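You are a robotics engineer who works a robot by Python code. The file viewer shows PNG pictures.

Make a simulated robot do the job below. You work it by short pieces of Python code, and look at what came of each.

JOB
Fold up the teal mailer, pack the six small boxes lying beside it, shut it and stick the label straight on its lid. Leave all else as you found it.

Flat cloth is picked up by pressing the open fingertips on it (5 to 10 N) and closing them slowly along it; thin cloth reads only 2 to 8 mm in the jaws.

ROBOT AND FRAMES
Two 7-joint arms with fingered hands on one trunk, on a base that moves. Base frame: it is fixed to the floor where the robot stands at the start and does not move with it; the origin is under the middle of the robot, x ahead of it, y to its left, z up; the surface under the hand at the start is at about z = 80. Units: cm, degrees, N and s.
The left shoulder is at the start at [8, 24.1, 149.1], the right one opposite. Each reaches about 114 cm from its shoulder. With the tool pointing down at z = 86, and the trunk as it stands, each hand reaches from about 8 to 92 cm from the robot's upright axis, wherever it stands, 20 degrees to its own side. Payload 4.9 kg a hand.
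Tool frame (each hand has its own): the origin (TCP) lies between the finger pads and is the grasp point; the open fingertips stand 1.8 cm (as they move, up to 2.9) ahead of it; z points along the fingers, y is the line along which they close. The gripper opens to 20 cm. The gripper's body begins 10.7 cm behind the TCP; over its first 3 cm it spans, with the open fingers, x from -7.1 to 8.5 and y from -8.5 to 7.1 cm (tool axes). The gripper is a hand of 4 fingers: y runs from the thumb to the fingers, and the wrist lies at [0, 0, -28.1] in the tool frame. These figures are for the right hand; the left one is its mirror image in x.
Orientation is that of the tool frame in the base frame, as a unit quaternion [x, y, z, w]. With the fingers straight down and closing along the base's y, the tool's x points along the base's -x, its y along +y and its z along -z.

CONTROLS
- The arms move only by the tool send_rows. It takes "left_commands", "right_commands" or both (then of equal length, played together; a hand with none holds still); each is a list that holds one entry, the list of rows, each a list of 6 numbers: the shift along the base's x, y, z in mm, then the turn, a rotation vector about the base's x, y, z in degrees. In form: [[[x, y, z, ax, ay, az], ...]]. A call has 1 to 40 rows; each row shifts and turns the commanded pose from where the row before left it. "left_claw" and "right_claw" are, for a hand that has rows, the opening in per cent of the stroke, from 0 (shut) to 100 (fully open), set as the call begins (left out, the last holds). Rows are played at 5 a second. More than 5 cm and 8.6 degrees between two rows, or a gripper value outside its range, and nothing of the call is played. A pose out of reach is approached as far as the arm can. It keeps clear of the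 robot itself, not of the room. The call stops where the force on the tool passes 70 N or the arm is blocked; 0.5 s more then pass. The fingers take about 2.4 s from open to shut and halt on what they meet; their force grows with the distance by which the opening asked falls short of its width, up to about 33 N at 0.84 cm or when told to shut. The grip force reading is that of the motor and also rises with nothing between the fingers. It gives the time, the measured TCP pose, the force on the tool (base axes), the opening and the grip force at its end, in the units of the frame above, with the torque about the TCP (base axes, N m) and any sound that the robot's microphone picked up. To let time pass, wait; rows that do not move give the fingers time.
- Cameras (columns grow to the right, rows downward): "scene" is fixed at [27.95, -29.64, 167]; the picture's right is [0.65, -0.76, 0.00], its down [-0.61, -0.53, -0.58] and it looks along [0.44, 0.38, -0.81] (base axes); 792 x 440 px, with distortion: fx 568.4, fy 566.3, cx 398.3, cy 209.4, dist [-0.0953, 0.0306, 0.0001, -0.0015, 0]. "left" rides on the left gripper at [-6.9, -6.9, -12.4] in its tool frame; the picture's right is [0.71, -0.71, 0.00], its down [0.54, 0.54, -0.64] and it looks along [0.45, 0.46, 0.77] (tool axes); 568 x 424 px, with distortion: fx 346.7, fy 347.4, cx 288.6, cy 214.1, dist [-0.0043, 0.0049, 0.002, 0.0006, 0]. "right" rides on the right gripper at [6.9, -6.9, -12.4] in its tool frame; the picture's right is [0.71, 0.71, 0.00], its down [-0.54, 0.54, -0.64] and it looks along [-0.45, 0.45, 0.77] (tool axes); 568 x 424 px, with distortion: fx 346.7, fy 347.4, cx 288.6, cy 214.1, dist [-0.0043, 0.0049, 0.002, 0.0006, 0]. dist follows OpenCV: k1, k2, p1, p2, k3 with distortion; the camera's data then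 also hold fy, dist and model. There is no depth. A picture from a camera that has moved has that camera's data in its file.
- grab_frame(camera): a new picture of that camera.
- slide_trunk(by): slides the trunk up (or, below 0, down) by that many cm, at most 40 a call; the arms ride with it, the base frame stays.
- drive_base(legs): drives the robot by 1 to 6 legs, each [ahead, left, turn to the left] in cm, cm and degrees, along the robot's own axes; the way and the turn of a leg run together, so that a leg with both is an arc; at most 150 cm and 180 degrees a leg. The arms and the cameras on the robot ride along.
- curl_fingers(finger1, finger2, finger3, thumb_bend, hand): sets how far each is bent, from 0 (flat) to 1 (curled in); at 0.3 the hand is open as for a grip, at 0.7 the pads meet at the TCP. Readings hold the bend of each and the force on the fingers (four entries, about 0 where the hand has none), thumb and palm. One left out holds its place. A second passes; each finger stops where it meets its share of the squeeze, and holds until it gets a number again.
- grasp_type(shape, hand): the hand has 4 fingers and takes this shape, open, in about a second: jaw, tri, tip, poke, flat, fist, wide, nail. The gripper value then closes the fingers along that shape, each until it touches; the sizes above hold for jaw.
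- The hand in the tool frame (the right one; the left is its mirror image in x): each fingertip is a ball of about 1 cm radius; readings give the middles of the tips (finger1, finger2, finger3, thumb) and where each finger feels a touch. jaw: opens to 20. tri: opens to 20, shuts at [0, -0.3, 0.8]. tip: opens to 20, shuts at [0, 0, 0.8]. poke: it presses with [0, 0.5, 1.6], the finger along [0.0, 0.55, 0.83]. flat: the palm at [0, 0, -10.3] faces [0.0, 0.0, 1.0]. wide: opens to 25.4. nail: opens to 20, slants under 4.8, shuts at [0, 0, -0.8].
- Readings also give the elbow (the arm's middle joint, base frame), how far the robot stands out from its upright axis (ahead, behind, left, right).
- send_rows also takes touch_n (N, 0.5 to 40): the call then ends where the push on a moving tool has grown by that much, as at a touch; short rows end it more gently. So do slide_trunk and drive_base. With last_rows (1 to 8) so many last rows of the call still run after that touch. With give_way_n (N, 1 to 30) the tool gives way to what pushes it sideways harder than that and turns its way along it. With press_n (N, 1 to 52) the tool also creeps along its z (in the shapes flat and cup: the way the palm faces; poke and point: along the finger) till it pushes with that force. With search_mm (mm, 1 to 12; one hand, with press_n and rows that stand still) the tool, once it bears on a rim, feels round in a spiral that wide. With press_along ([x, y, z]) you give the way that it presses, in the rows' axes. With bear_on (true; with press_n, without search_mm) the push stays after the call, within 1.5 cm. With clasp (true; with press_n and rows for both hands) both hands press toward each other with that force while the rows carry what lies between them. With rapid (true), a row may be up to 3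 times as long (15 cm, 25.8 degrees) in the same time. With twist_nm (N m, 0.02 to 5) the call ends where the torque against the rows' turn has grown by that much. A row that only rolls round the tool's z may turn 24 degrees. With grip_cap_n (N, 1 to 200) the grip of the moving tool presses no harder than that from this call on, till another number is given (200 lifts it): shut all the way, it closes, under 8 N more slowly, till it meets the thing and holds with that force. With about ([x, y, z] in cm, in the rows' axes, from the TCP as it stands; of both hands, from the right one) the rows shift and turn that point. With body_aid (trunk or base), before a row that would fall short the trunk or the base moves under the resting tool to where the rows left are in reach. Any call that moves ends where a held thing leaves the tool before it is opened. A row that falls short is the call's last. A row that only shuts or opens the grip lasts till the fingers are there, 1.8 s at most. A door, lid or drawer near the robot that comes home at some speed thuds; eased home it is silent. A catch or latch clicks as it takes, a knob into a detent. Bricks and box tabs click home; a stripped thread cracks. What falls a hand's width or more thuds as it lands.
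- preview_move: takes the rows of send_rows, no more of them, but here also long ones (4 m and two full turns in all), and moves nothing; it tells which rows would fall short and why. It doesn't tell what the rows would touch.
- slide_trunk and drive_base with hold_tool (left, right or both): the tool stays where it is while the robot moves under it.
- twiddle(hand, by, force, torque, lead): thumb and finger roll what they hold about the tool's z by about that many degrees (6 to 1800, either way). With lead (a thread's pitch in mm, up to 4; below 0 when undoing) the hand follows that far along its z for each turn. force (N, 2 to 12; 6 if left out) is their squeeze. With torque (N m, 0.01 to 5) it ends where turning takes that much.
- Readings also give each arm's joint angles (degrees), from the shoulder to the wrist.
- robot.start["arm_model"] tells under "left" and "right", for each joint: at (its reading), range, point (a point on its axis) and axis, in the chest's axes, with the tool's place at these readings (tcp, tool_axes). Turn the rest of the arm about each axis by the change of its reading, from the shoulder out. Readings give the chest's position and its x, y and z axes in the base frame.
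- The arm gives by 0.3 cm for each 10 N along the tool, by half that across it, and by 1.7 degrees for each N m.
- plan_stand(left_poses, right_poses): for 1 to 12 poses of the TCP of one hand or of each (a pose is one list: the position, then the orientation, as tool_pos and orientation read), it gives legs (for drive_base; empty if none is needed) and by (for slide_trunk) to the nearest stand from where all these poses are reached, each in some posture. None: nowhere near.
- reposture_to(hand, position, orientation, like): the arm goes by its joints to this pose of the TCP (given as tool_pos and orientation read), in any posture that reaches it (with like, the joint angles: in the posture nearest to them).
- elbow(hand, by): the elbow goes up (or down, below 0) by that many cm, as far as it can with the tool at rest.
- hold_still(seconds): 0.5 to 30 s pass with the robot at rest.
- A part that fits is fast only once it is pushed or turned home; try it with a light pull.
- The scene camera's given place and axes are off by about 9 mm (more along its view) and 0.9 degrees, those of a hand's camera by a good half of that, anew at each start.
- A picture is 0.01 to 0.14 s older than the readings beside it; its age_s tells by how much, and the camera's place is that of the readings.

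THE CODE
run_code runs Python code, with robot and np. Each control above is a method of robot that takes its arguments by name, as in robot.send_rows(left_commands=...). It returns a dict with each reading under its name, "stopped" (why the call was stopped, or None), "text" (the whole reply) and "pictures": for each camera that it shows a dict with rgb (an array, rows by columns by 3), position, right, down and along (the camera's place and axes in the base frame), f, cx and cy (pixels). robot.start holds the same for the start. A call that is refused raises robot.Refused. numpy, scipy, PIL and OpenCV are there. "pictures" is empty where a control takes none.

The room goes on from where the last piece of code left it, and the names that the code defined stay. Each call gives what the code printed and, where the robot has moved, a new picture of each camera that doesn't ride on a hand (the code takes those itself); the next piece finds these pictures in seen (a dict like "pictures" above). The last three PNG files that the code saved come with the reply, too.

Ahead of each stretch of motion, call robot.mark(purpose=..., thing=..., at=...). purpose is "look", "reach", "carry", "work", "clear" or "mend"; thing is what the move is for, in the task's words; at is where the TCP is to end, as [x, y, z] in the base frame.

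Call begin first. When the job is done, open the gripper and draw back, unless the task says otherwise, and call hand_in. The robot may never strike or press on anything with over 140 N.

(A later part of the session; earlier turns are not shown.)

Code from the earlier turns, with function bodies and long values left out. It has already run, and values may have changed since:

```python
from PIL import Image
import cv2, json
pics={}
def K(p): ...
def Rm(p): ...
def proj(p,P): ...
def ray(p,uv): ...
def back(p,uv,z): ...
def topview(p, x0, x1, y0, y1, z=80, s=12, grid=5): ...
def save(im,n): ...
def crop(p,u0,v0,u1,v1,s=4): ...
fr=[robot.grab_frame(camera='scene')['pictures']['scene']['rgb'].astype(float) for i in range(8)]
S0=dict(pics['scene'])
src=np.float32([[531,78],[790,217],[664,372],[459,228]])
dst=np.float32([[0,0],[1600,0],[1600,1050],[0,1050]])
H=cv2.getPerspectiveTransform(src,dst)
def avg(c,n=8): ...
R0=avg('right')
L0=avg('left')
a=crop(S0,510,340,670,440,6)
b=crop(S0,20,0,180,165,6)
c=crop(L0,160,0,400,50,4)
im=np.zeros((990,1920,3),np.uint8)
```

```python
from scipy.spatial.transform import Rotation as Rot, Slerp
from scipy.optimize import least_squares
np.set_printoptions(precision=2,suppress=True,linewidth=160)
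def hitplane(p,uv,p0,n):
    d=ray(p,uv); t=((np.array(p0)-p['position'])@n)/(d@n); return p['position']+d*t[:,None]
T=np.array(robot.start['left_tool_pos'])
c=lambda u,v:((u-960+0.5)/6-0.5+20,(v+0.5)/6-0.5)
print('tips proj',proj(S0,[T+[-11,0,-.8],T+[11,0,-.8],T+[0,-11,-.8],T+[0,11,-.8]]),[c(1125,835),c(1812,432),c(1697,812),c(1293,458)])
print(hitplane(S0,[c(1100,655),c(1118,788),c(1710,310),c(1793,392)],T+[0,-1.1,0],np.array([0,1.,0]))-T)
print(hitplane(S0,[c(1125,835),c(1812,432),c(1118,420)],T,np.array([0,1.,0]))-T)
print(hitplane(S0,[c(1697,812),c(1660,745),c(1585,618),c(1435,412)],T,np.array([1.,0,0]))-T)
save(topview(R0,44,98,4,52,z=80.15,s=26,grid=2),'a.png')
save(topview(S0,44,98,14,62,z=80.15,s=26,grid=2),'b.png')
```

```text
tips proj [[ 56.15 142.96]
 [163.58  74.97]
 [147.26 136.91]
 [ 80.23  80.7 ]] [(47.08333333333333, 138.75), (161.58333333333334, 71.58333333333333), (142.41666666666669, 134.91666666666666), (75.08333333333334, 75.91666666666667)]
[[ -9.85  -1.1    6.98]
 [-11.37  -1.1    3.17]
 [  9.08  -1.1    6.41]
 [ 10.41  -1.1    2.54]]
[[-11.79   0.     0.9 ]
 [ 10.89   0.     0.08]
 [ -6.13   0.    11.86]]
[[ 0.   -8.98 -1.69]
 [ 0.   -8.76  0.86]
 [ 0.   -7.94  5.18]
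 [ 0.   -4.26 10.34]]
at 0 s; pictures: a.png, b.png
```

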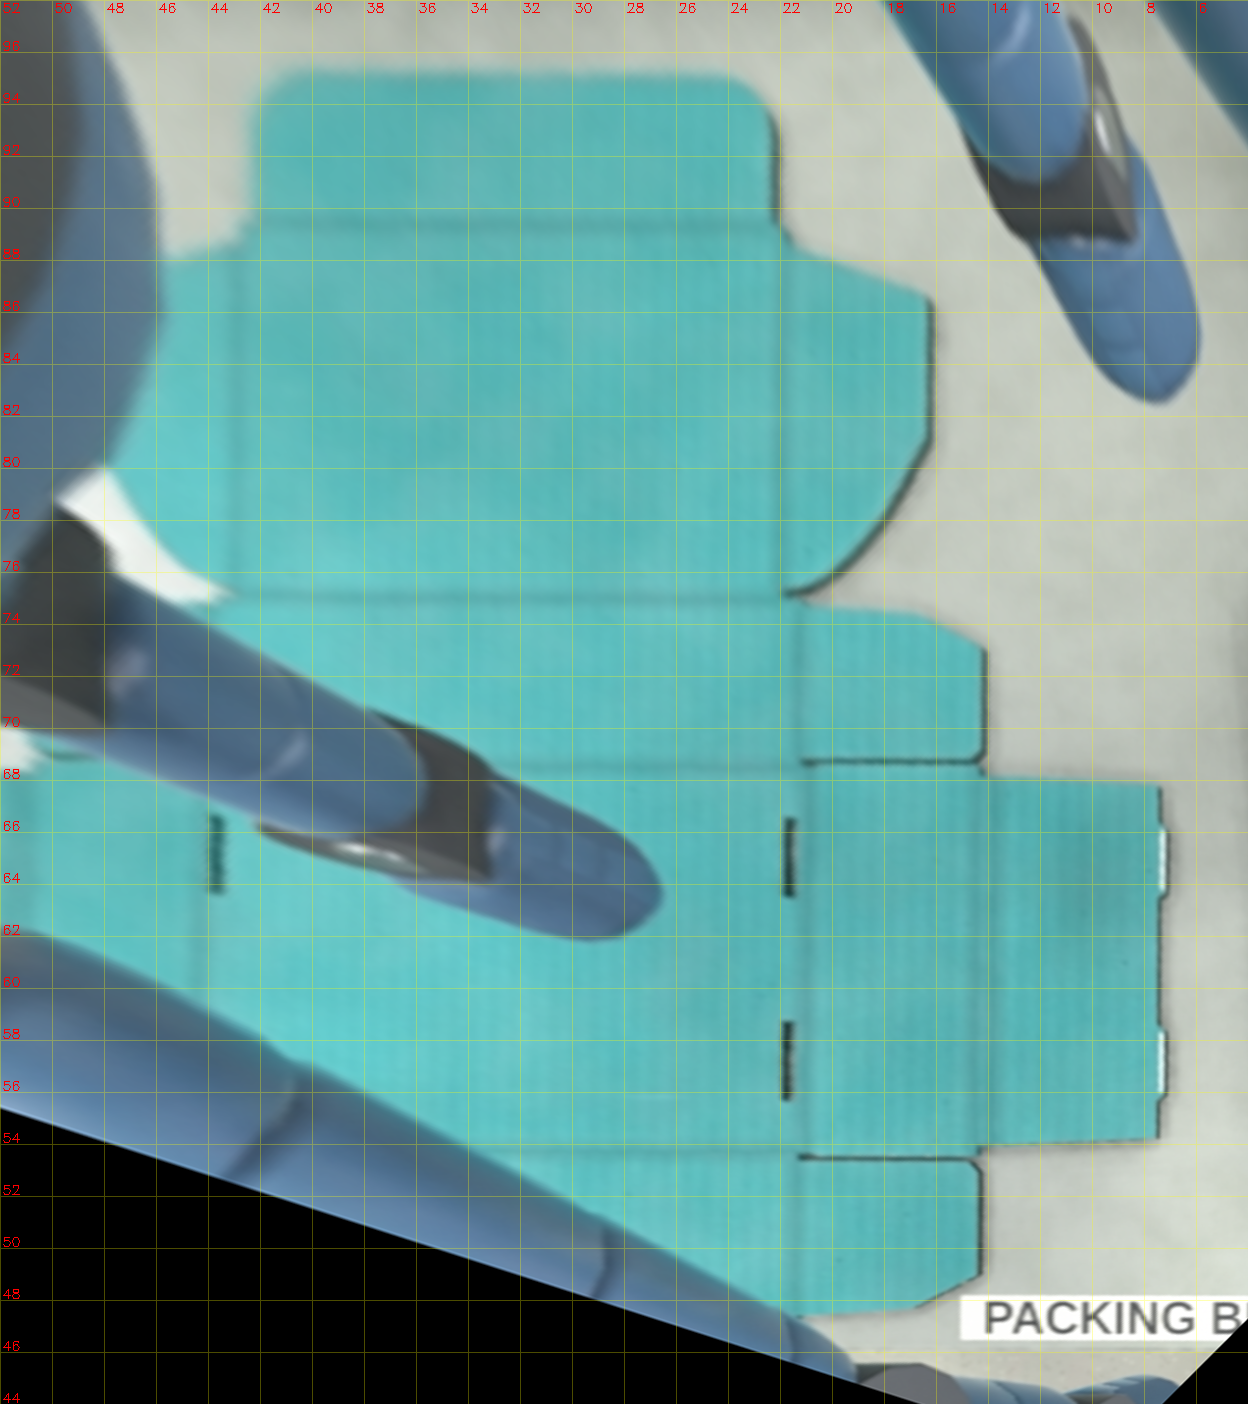

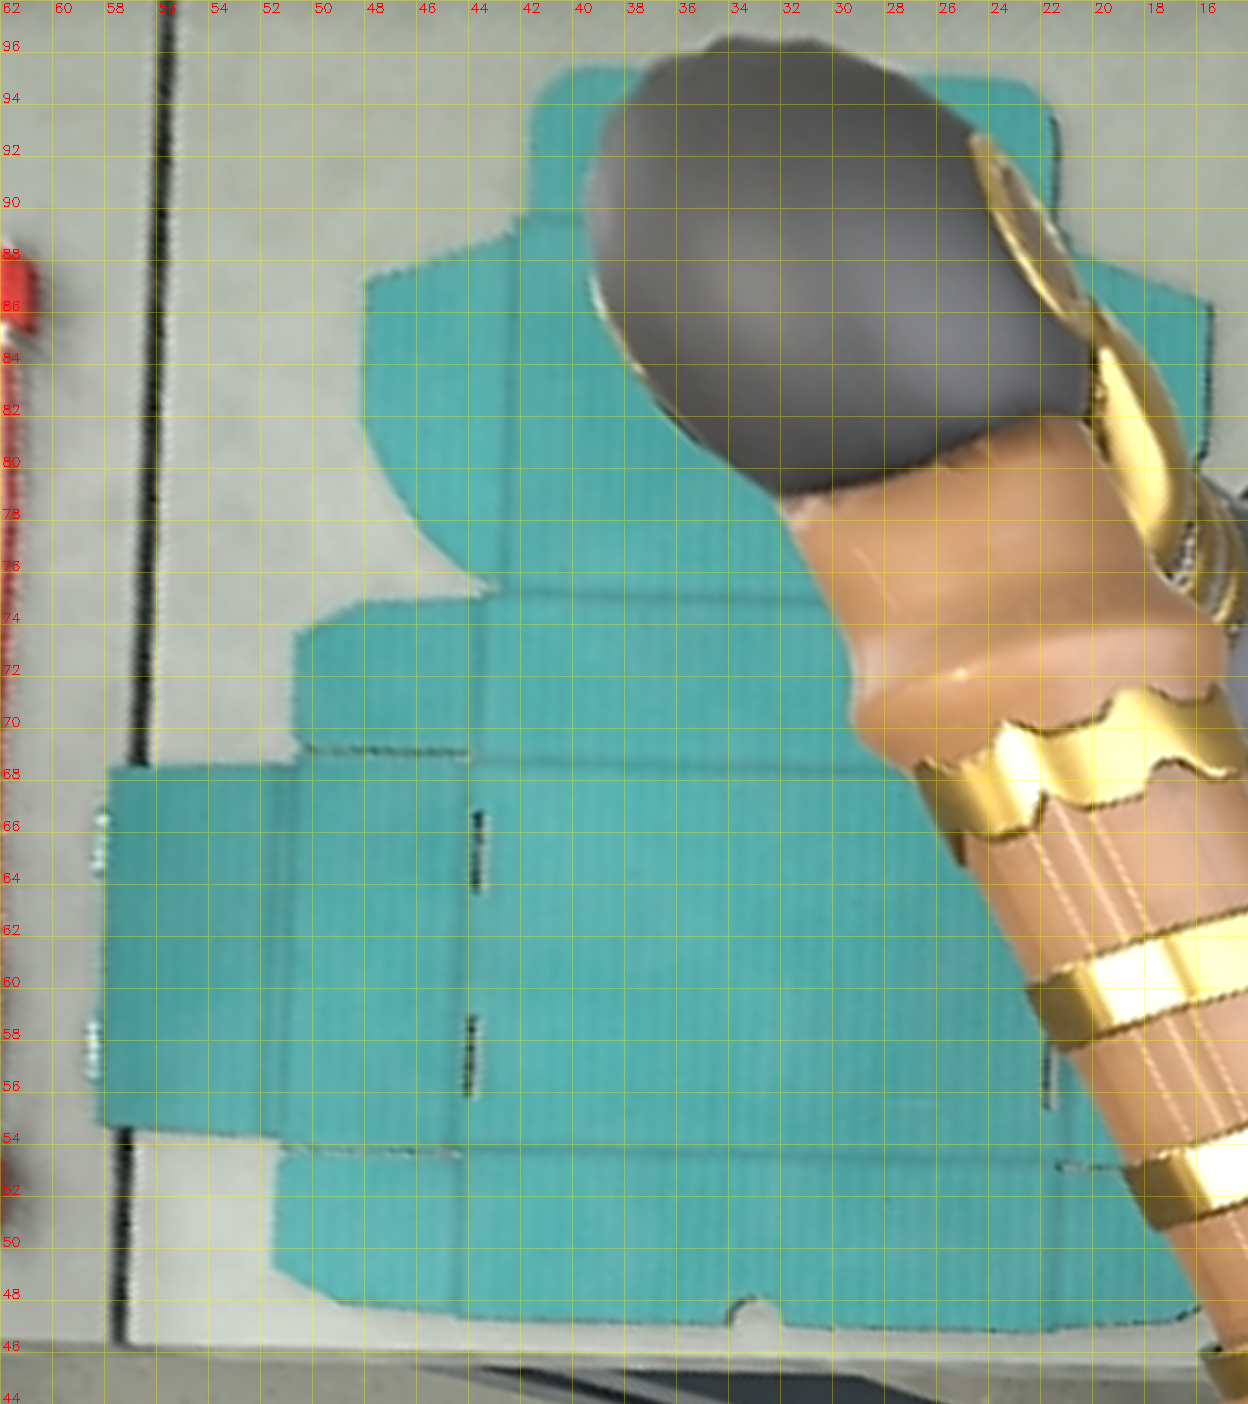

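```python
ST=robot.start
LOG=[]
def upd(r):
    global ST
    ST=r; LOG.append(r); return r
def pose(h,r=None):
    r=r or ST
    return np.array(r[h+'_tool_pos'],float), Rot.from_quat(r[h+'_orientation'])
def tips(h,r=None):
    r=r or ST; p,R=pose(h,r); return p+R.apply(np.array(r[h+'_fingertips']))
def show(r=None,hs=('left','right')):
    r=r or ST
    print('t',r['clock'],'stopped:',r['stopped'])
    for h in hs:
        p,R=pose(h,r)
        print(h,'pos',p,'z',R.apply([0,0,1]),'y',R.apply([0,1,0]),'F',r[h+'_wrist_force'],'w',r[h+'_grip_width'],r[h+'_shape'],'ff',r[h+'_finger forces'])
        print('   q',r[h+'_joint angles'],'elb',r[h+'_elbow'],'tips',tips(h,r).round(2).tolist())
    known=set(robot.start.keys())
    for k in r:
        if k not in known: print('  +',k,r[k])
def ori(z,y):
    z=np.array(z,float); z/=np.linalg.norm(z); y=np.array(y,float); y=y-z*(y@z); y/=np.linalg.norm(y)
    return Rot.from_matrix(np.c_[np.cross(y,z),y,z])
def dirz(az,tilt):
    a,t=np.radians(az),np.radians(tilt)
    return np.array([np.sin(t)*np.cos(a),np.sin(t)*np.sin(a),-np.cos(t)])
def hand(yaw,az=0,tilt=0):
    """tool y heads to azimuth yaw when upright; then the fingers lean by tilt toward azimuth az"""
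    R0_=ori([0,0,-1],[np.cos(np.radians(yaw)),np.sin(np.radians(yaw)),0])
    a=np.radians(az); ax=np.array([np.sin(a),-np.cos(a),0])
    return Rot.from_rotvec(ax*np.radians(tilt))*R0_
print(hand(0,0,20).apply([0,0,1]))
robot.mark(purpose='reach',thing='teal mailer',at=[66.6,29.2,93.8])
r=upd(robot.drive_base(legs=[[8,28,0]],hold_tool='left'))
print(r['text'])
```

```text
[ 0.34  0.   -0.94]
clock: 6.5
left_tool_pos: [49.45, 54.53, 99.61]
left_orientation: [0.003, 1.0, -0.001, -0.001]
left_wrist_force: [0.6, -0.1, 0.6]
left_wrist_torque: [0.01, -0.03, 0.02]
left_grip_width: 19.98
left_grasp_force: 0.1
left_shape: jaw
left_bend: [0.3, 0.3, 0.3, 0.3]
left_finger forces: [0.0, 0.0, 0.0, 0.1, 0.0, 0.1]
left_fingertips: [[-11.09, 0.03, 0.71], [0.06, 11.03, 0.77], [11.04, -0.03, 0.82], [0.02, -11.11, 0.72]]
left_joint angles: [-86.9, -38.0, 69.2, 137.1, 39.6, -115.3, 132.1]
left_elbow: [18.91, 78.26, 113.09]
right_tool_pos: [66.83, 28.74, 93.77]
right_orientation: [0.003, 1.0, -0.001, -0.001]
right_wrist_force: [0.2, -0.2, 0.7]
right_wrist_torque: [-0.03, 0.02, 0.0]
right_grip_width: 20.01
right_grasp_force: 0.1
right_shape: jaw
right_bend: [0.3, 0.3, 0.3, 0.3]
right_finger forces: [0.1, 0.0, 0.0, 0.0, 0.0, 0.0]
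right_fingertips: [[10.94, -0.01, 0.82], [-0.01, 10.85, 0.87], [-10.88, -0.08, 0.78], [0.12, -11.06, 0.83]]
right_joint angles: [-44.4, 18.5, 22.4, 98.4, -7.7, -115.5, -70.2]
right_elbow: [30.01, 15.24, 107.88]
trunk travel left (down, up): [-50.9, 33.1]
robot x, y, heading: [8.06, 28.01, -0.4]
stands out: [70.7, 30.0, 59.4, 34.9]
chest position: [8.59, 28.1, 149.19]
chest axes: [[1.0, -0.0048, -0.0028], [0.0048, 1.0, -0.0015], [0.0028, 0.0014, 1.0]]
at 7 s; pictures: scene
```

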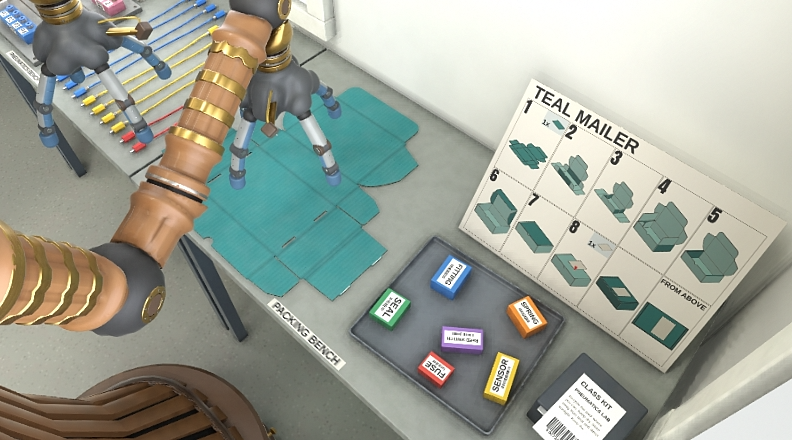

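```python
S1=avg('scene'); R1=avg('right'); ST1=ST
robot.mark(purpose='reach',thing='front wall of the teal mailer',at=[47,41,84])
r=upd(robot.grasp_type(shape='nail',hand='left'))
print(r['text'])
S2=avg('scene'); L2=avg('left')
save(crop(S2,0,0,200,165,6),'a.png'); save(crop(L2,0,0,568,424,2),'b.png'); save(crop(R1,0,0,568,424,2),'c.png')
```

```text
clock: 7.4
left_tool_pos: [49.47, 54.57, 99.6]
left_orientation: [0.003, 1.0, -0.001, -0.001]
left_wrist_force: [-0.4, 0.9, -0.8]
left_wrist_torque: [-0.03, 0.0, -0.01]
left_grip_width: 19.98
left_grasp_force: 0.0
left_shape: nail
left_bend: [0.0, 0.3, 0.0, 0.3]
left_finger forces: [0.1, 0.0, 0.0, 0.0, 0.0, 0.0]
left_fingertips: [[-14.2, -0.06, -1.02], [0.06, 11.03, 0.77], [14.23, 0.02, -1.08], [0.02, -11.11, 0.72]]
left_joint angles: [-86.9, -38.0, 69.2, 137.1, 39.6, -115.3, 132.1]
left_elbow: [18.91, 78.26, 113.09]
right_tool_pos: [66.85, 28.77, 93.76]
right_orientation: [0.003, 1.0, -0.001, -0.001]
right_wrist_force: [-0.5, -0.4, -1.5]
right_wrist_torque: [0.0, 0.0, -0.01]
right_grip_width: 20.01
right_grasp_force: 0.0
right_shape: jaw
right_bend: [0.3, 0.3, 0.3, 0.3]
right_finger forces: [0.0, 0.1, 0.0, 0.1, 0.1, 0.1]
right_fingertips: [[10.94, -0.01, 0.82], [-0.01, 10.85, 0.87], [-10.88, -0.08, 0.78], [0.12, -11.06, 0.83]]
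right_joint angles: [-44.5, 18.6, 22.4, 98.4, -7.7, -115.4, -70.2]
right_elbow: [30.01, 15.24, 107.88]
trunk travel left (down, up): [-50.9, 33.1]
robot x, y, heading: [8.06, 28.0, -0.4]
stands out: [70.7, 30.0, 59.5, 34.9]
chest position: [8.61, 28.13, 149.19]
chest axes: [[1.0, -0.0047, -0.0029], [0.0047, 1.0, -0.0017], [0.0029, 0.0017, 1.0]]
at 7 s; pictures: scene, a.png, b.png, c.png
```

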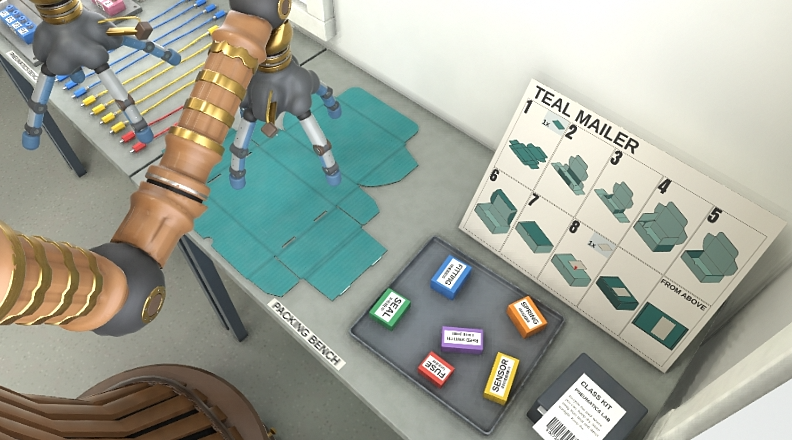

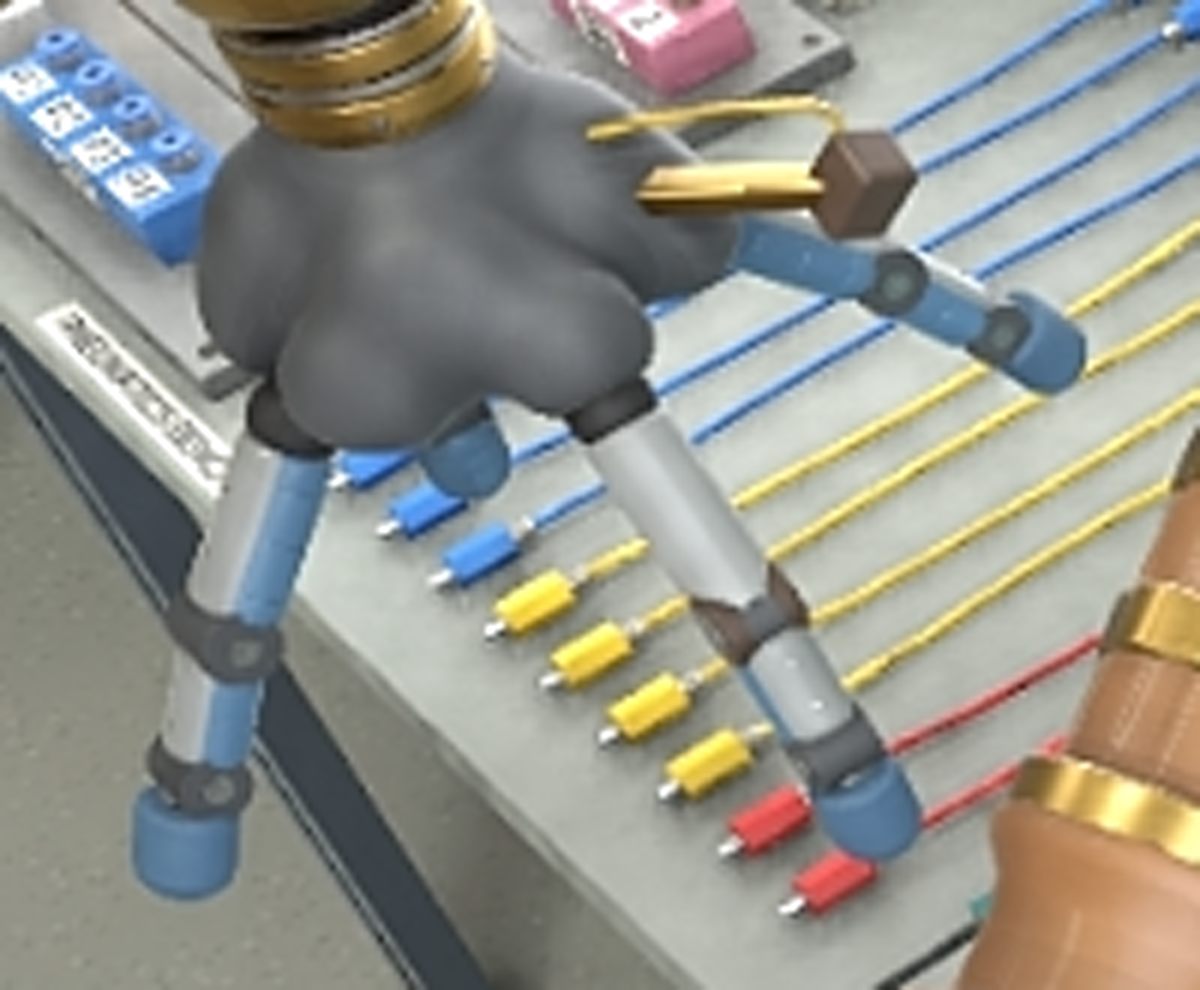

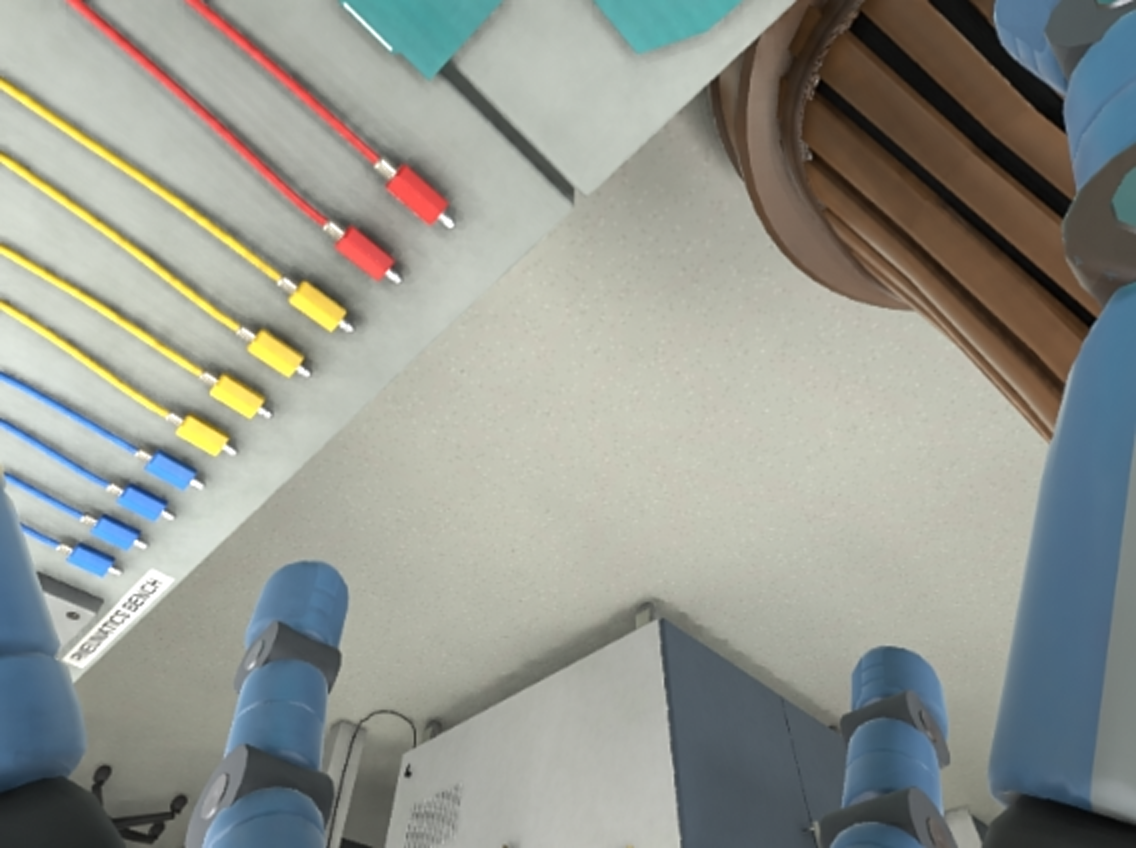

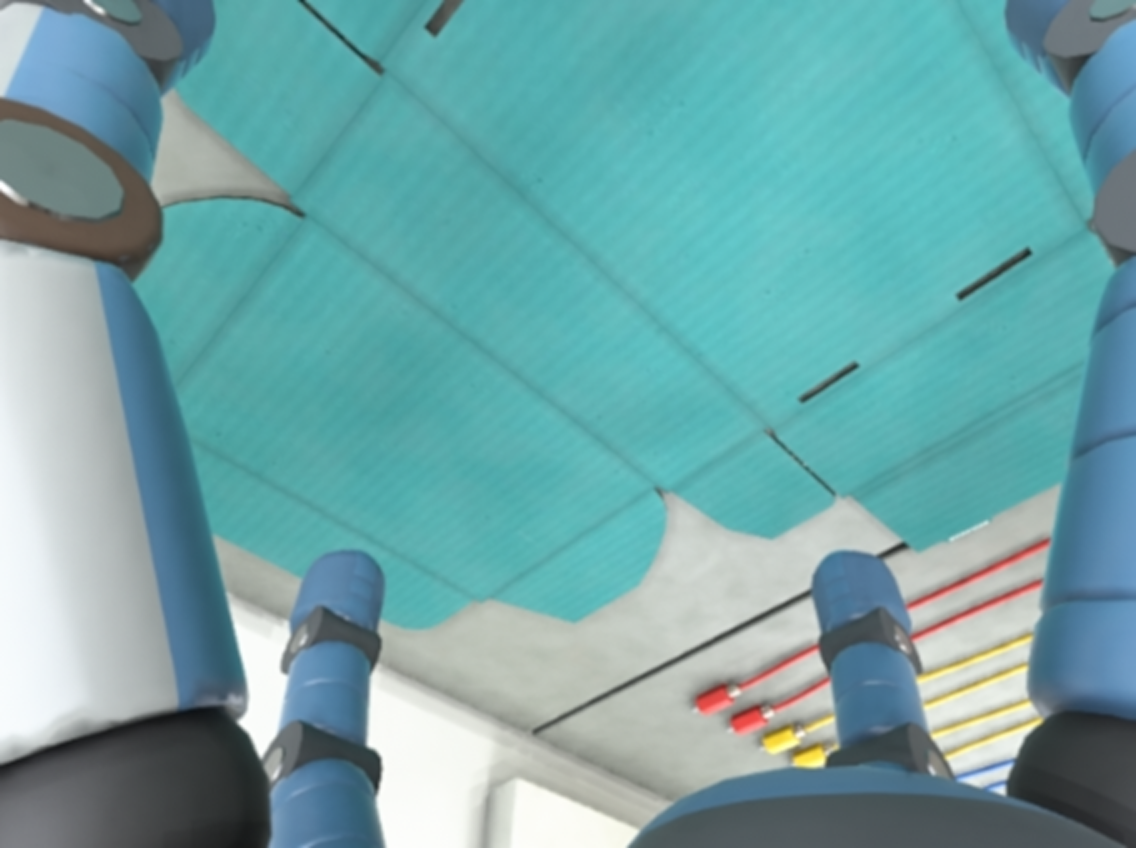

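```python
save(crop(S1,190,70,430,310,6),'a.png'); save(topview(R1,50,100,14,66,z=80.15,s=24,grid=2),'b.png')
```

```text
at 7 s; pictures: a.png, b.png
```

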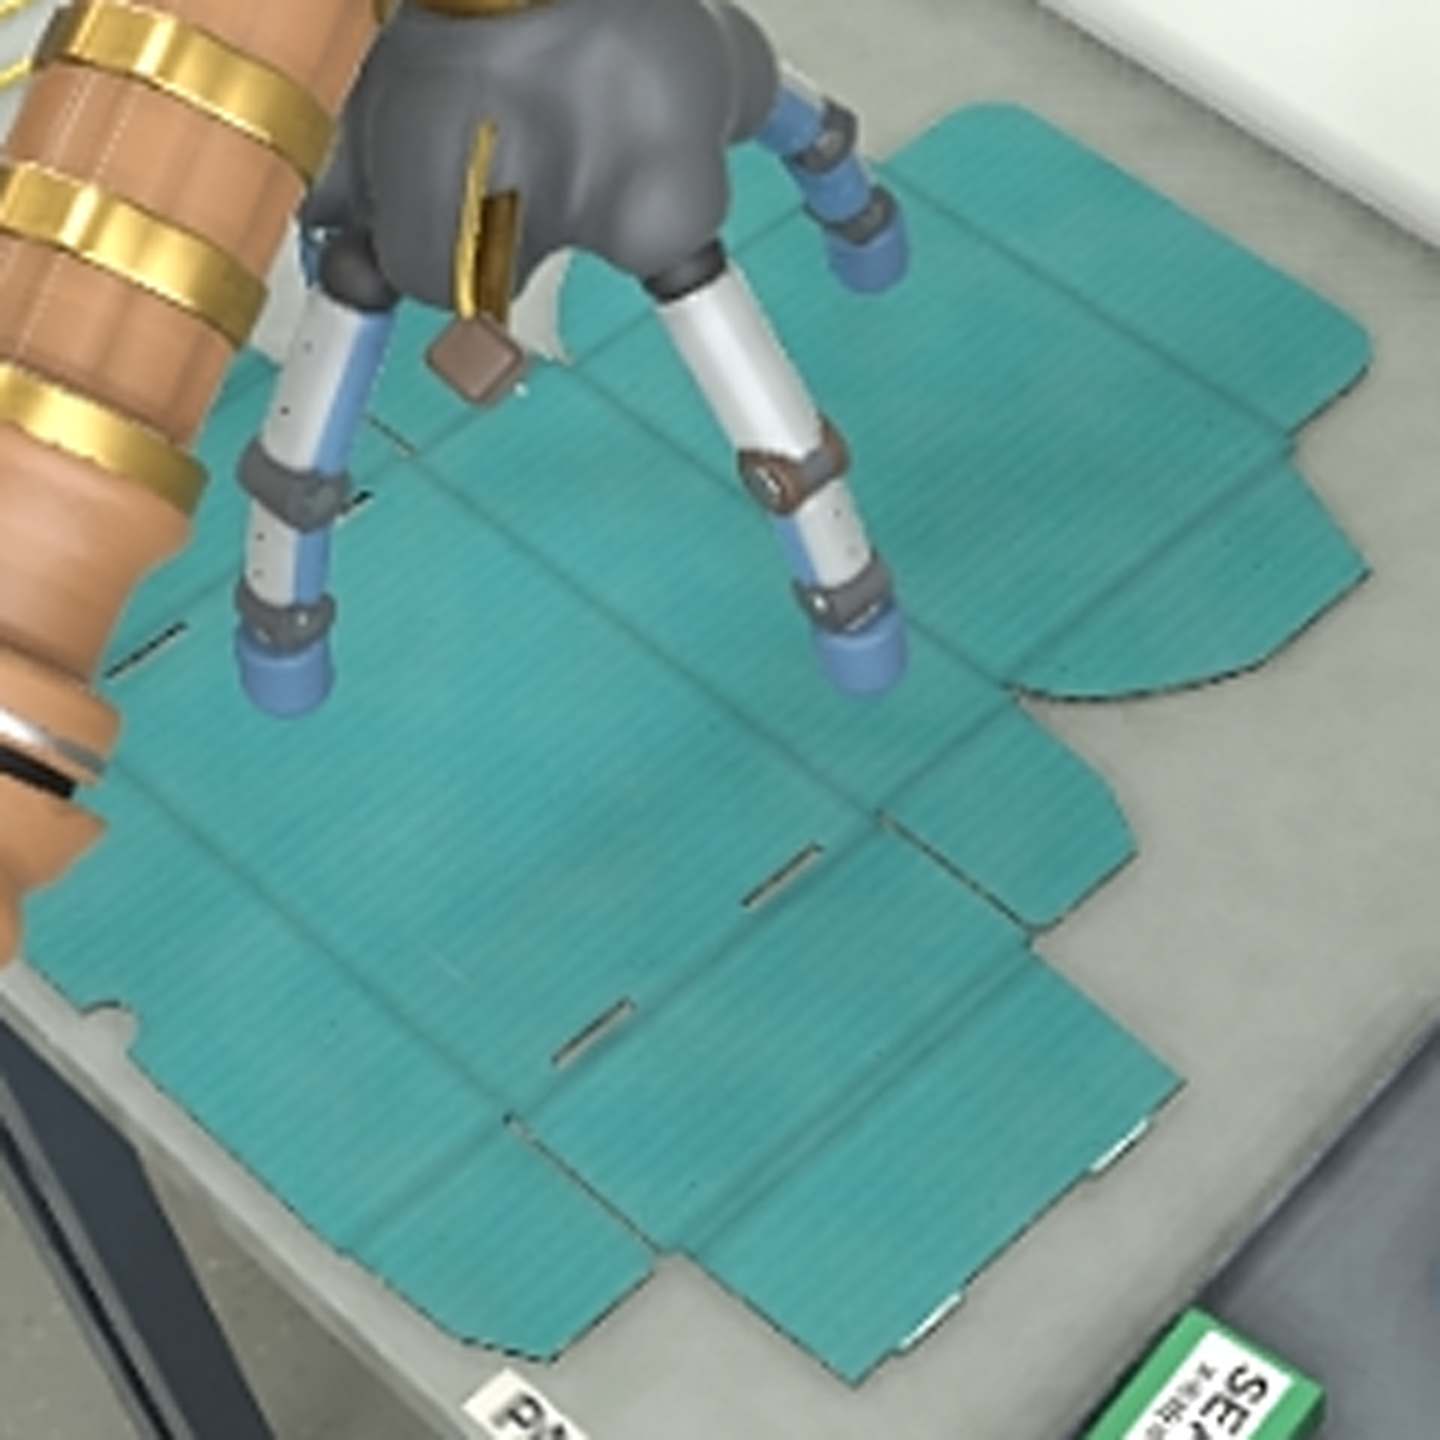

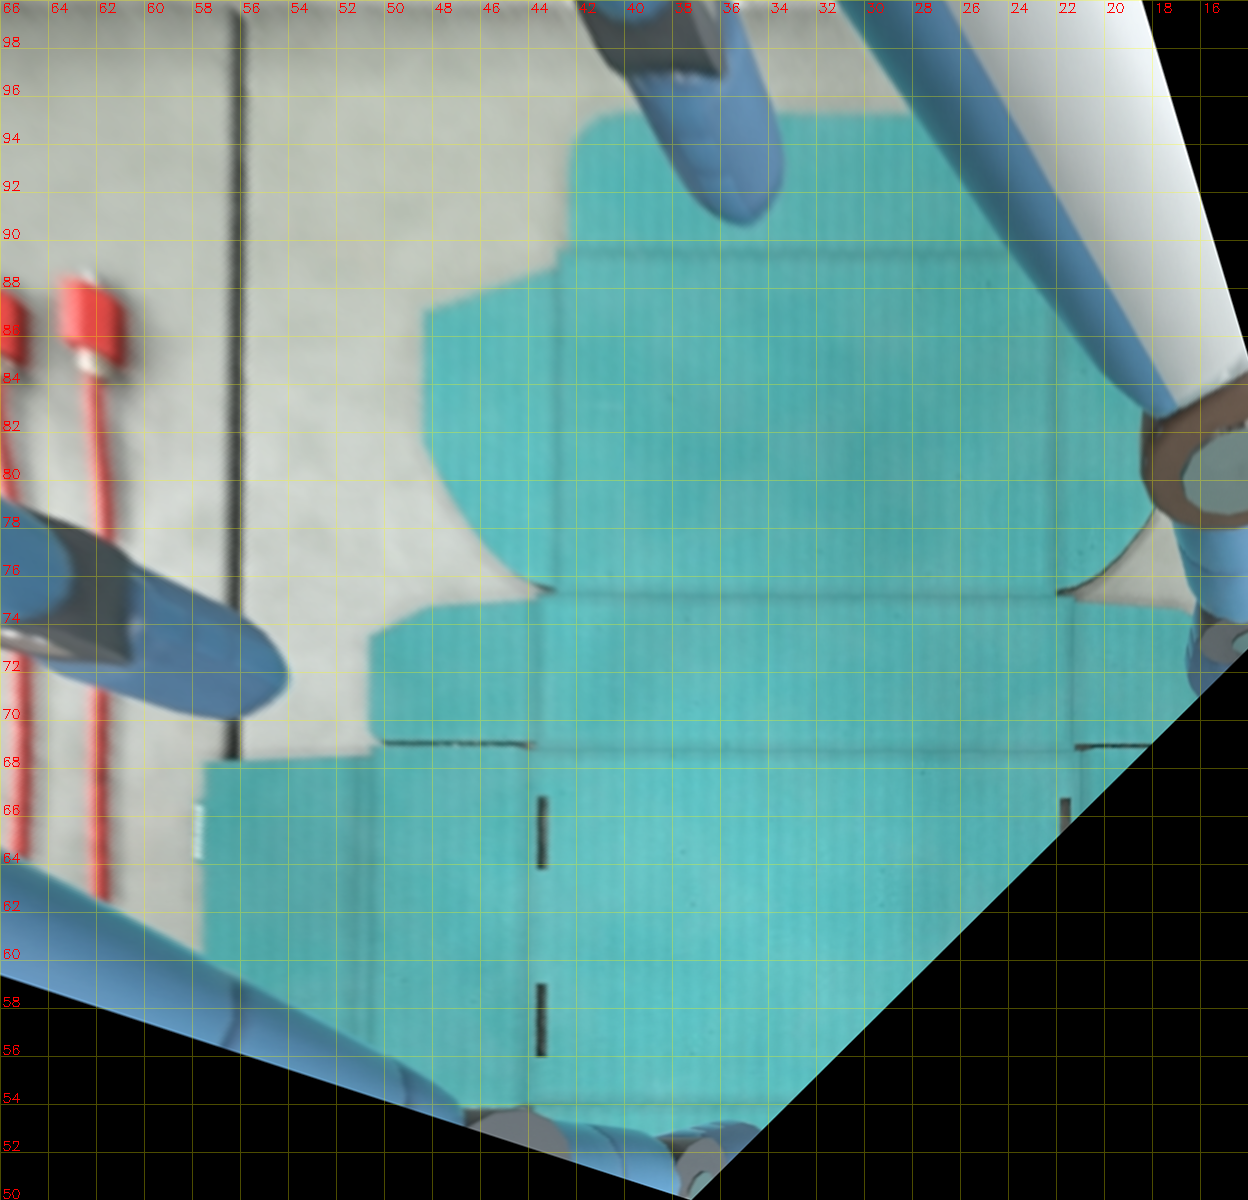

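```python
def cc(o,s): return lambda u,v:((u+0.5)/s-0.5+o[0],(v+0.5)/s-0.5+o[1])
# feature: name, su, sv
F0={'inn':(6.85,25.1),'so':(5.45,11.0),'si':(2.45,11.0),'cut':(7.6,11.3),'ear1':(12.1,18.3),'ear2':(13.55,15.8),'apex':(13.95,10.7),'dust':(25.5,16.3),'dust2':(20.1,16.3)}
obs=[]
c=cc((210,90),4)
for n,su,sv,u,v in [('inn',-1,-1,712,76),('inn',1,-1,237,458),('so',-1,-1,997,512),('si',-1,-1,884,572),('si',1,-1,728,664),('so',1,-1,635,714),('cut',-1,-1,1072,449),('cut',1,-1,566,742),('ear1',-1,-1,1127,130),('ear2',-1,-1,1243,170),('ear1',1,-1,286,697),('apex',1,-1,415,847),('dust',1,-1,48,922),('dust2',1,-1,155,853),('si',1,1,1092,979),('so',1,1,1010,1010)]: obs.append(('R0',n,su,sv,c(u,v)))
c=cc((0,0),2)
for n,su,sv,u,v in [('so',-1,1,1030,251),('si',-1,1,958,298),('si',1,1,857,365),('so',1,1,800,401),('cut',1,1,768,430),('cut',1,-1,382,71),('so',1,-1,430,33),('apex',1,1,657,488),('apex',1,-1,303,214),('dust',1,1,575,622),('ear1',1,1,771,539),('inn',1,1,917,551)]: obs.append(('R1',n,su,sv,c(u,v)))
for n,su,sv,u,v in [('inn',-1,1,430,78),('ear1',-1,1,638,54)]: obs.append(('L2',n,su,sv,c(u,v)))
c=cc((140,70),5)
for n,su,sv,u,v in [('inn',1,1,378,231),('inn',-1,1,110,410),('so',1,1,560,411),('si',1,1,497,454),('si',-1,1,405,521),('so',-1,1,340,564),('cut',1,1,596,379),('cut',-1,1,291,596),('ear1',1,1,572,241),('ear1',-1,1,94,568),('ear2',-1,1,101,621),('dust',1,1,846,104),('apex',1,1,728,304),('dust',1,-1,1390,477)]: obs.append(('S',n,su,sv,c(u,v)))
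c=cc((190,70),6)
for n,su,sv,u,v in [('inn',1,-1,1185,1081),('inn',-1,-1,857,1386),('so',1,-1,820,848),('si',1,-1,745,908),('si',-1,-1,632,1001),('so',-1,-1,555,1064),('cut',1,-1,880,815),('cut',-1,-1,507,1116),('ear1',1,-1,1137,852),('ear1',-1,-1,554,1359),('ear2',-1,-1,462,1341),('dust',1,-1,1369,572),('dust2',1,-1,1260,664),('apex',1,-1,1005,685)]: obs.append(('S',n,su,sv,c(u,v)))
c=cc((160,0),4)
for n,su,sv,u,v in [('inn',-1,1,222,138),('ear1',-1,1,641,90),('ear2',-1,1,775,47)]: obs.append(('L0',n,su,sv,c(u,v)))
tipobs=[]
c=cc((190,70),6); t=tips('right',ST1)
tipobs+=[('S',t[0],c(286,678)),('S',t[3],c(863,660)),('S',t[2],c(869,258))]
c=cc((0,0),6); t=tips('left',ST)
tipobs+=[('S',t[2],c(185,853)),('S',t[3],c(870,812)),('S',t[0],c(1042,352)),('S',t[1],c(467,456))]
c=cc((0,0),2); t=tips('right',ST1)
tipobs+=[('R1',t[2],c(339,588)),('R1',t[1],c(853,588))]
t=tips('left',ST); tipobs+=[('L2',t[1],c(305,600)),('L2',t[2],c(893,681))]
CAM={'scene':np.zeros(6),'left':np.zeros(6),'right':np.zeros(6)}
def corr(p,d):
    q=dict(p); R=Rm(p); q['position']=np.array(p['position'])+R.T@d[:3]
    R2=Rot.from_rotvec(np.radians(d[3:])).as_matrix()@R
    q['right'],q['down'],q['along']=R2; return q
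views={'S':(S0,'scene'),'R0':(R0,'right'),'R1':(R1,'right'),'L0':(L0,'left'),'L2':(L2,'left')}
names=list(F0)
def unpack(x):
    return {'scene':x[0:6],'left':x[6:12],'right':x[12:18]},x[18:22],{n:x[22+2*i:24+2*i] for i,n in enumerate(names)}
def res(x):
    cam,b,F=unpack(x); V={k:corr(p,cam[c]) for k,(p,c) in views.items()}; out=[]
    cs,sn=np.cos(np.radians(b[3])),np.sin(np.radians(b[3]))
    for vw,n,su,sv,uv in obs:
        u,v=F[n][0]*su,F[n][1]*sv
        out+=list((proj(V[vw],[b[0]+cs*u-sn*v,b[1]+sn*u+cs*v,b[2]])[0]-uv)/(0.5 if vw=='S' else 0.9))
    for vw,P,uv in tipobs: out+=list((proj(V[vw],P)[0]-uv)/(1.2 if vw=='S' else 2.5))
    out+=list(cam['scene']/[.6,.6,.9,.6,.6,.6])+list(cam['left']/[.3,.3,.4,.35,.35,.35])+list(cam['right']/[.3,.3,.4,.35,.35,.35])
    out+=[(b[2]-80.15)/0.5]
    return np.array(out)
x0=np.r_[np.zeros(18),61.1,32.7,80.15,0,np.array([F0[n] for n in names]).ravel()]
sol=least_squares(res,x0); cam,b,F=unpack(sol.x)
print(cam,b,F); print(np.sqrt(np.mean(sol.fun**2)),np.abs(sol.fun).max()); print(sol.fun[2*len(obs):])
print(np.sqrt(np.diag(np.linalg.inv(sol.jac.T@sol.jac)))[:22])
```

```text
{'scene': array([-0.2 , -0.04,  0.79, -0.28, -0.38,  0.92]), 'left': array([ 0.09,  0.05,  0.27,  0.11, -0.24,  0.29]), 'right': array([-0.3 , -0.09, -0.27,  0.04,  0.6 , -0.04])} [61.63 32.06 80.16 -0.66] {'inn': array([ 6.82, 25.07]), 'so': array([ 5.45, 10.92]), 'si': array([ 2.37, 10.94]), 'cut': array([ 7.62, 11.33]), 'ear1': array([12.11, 18.27]), 'ear2': array([13.42, 15.86]), 'apex': array([14.09, 10.58]), 'dust': array([25.7 , 16.05]), 'dust2': array([20.23, 16.09])}
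0.6988007668174452 1.9759596346783384
[ 1.74 -1.34 -0.81 -1.17 -0.85  0.01 -1.55  0.43  0.08  0.26  1.27 -1.3   0.4   1.16  1.59 -0.37 -1.88 -0.26  1.39 -1.5   0.43  1.98 -0.33 -0.07  0.88 -0.47
 -0.64  1.53  0.29  0.17  0.69  0.31 -0.69  0.82 -1.   -0.3  -0.67  0.13  1.72 -0.1   0.03]
[0.27 0.26 0.24 0.14 0.16 0.1  0.15 0.15 0.13 0.28 0.29 0.23 0.1  0.09 0.14 0.13 0.16 0.11 0.08 0.1  0.12 0.07]
at 7 s; pictures: none, as the robot has not moved
```

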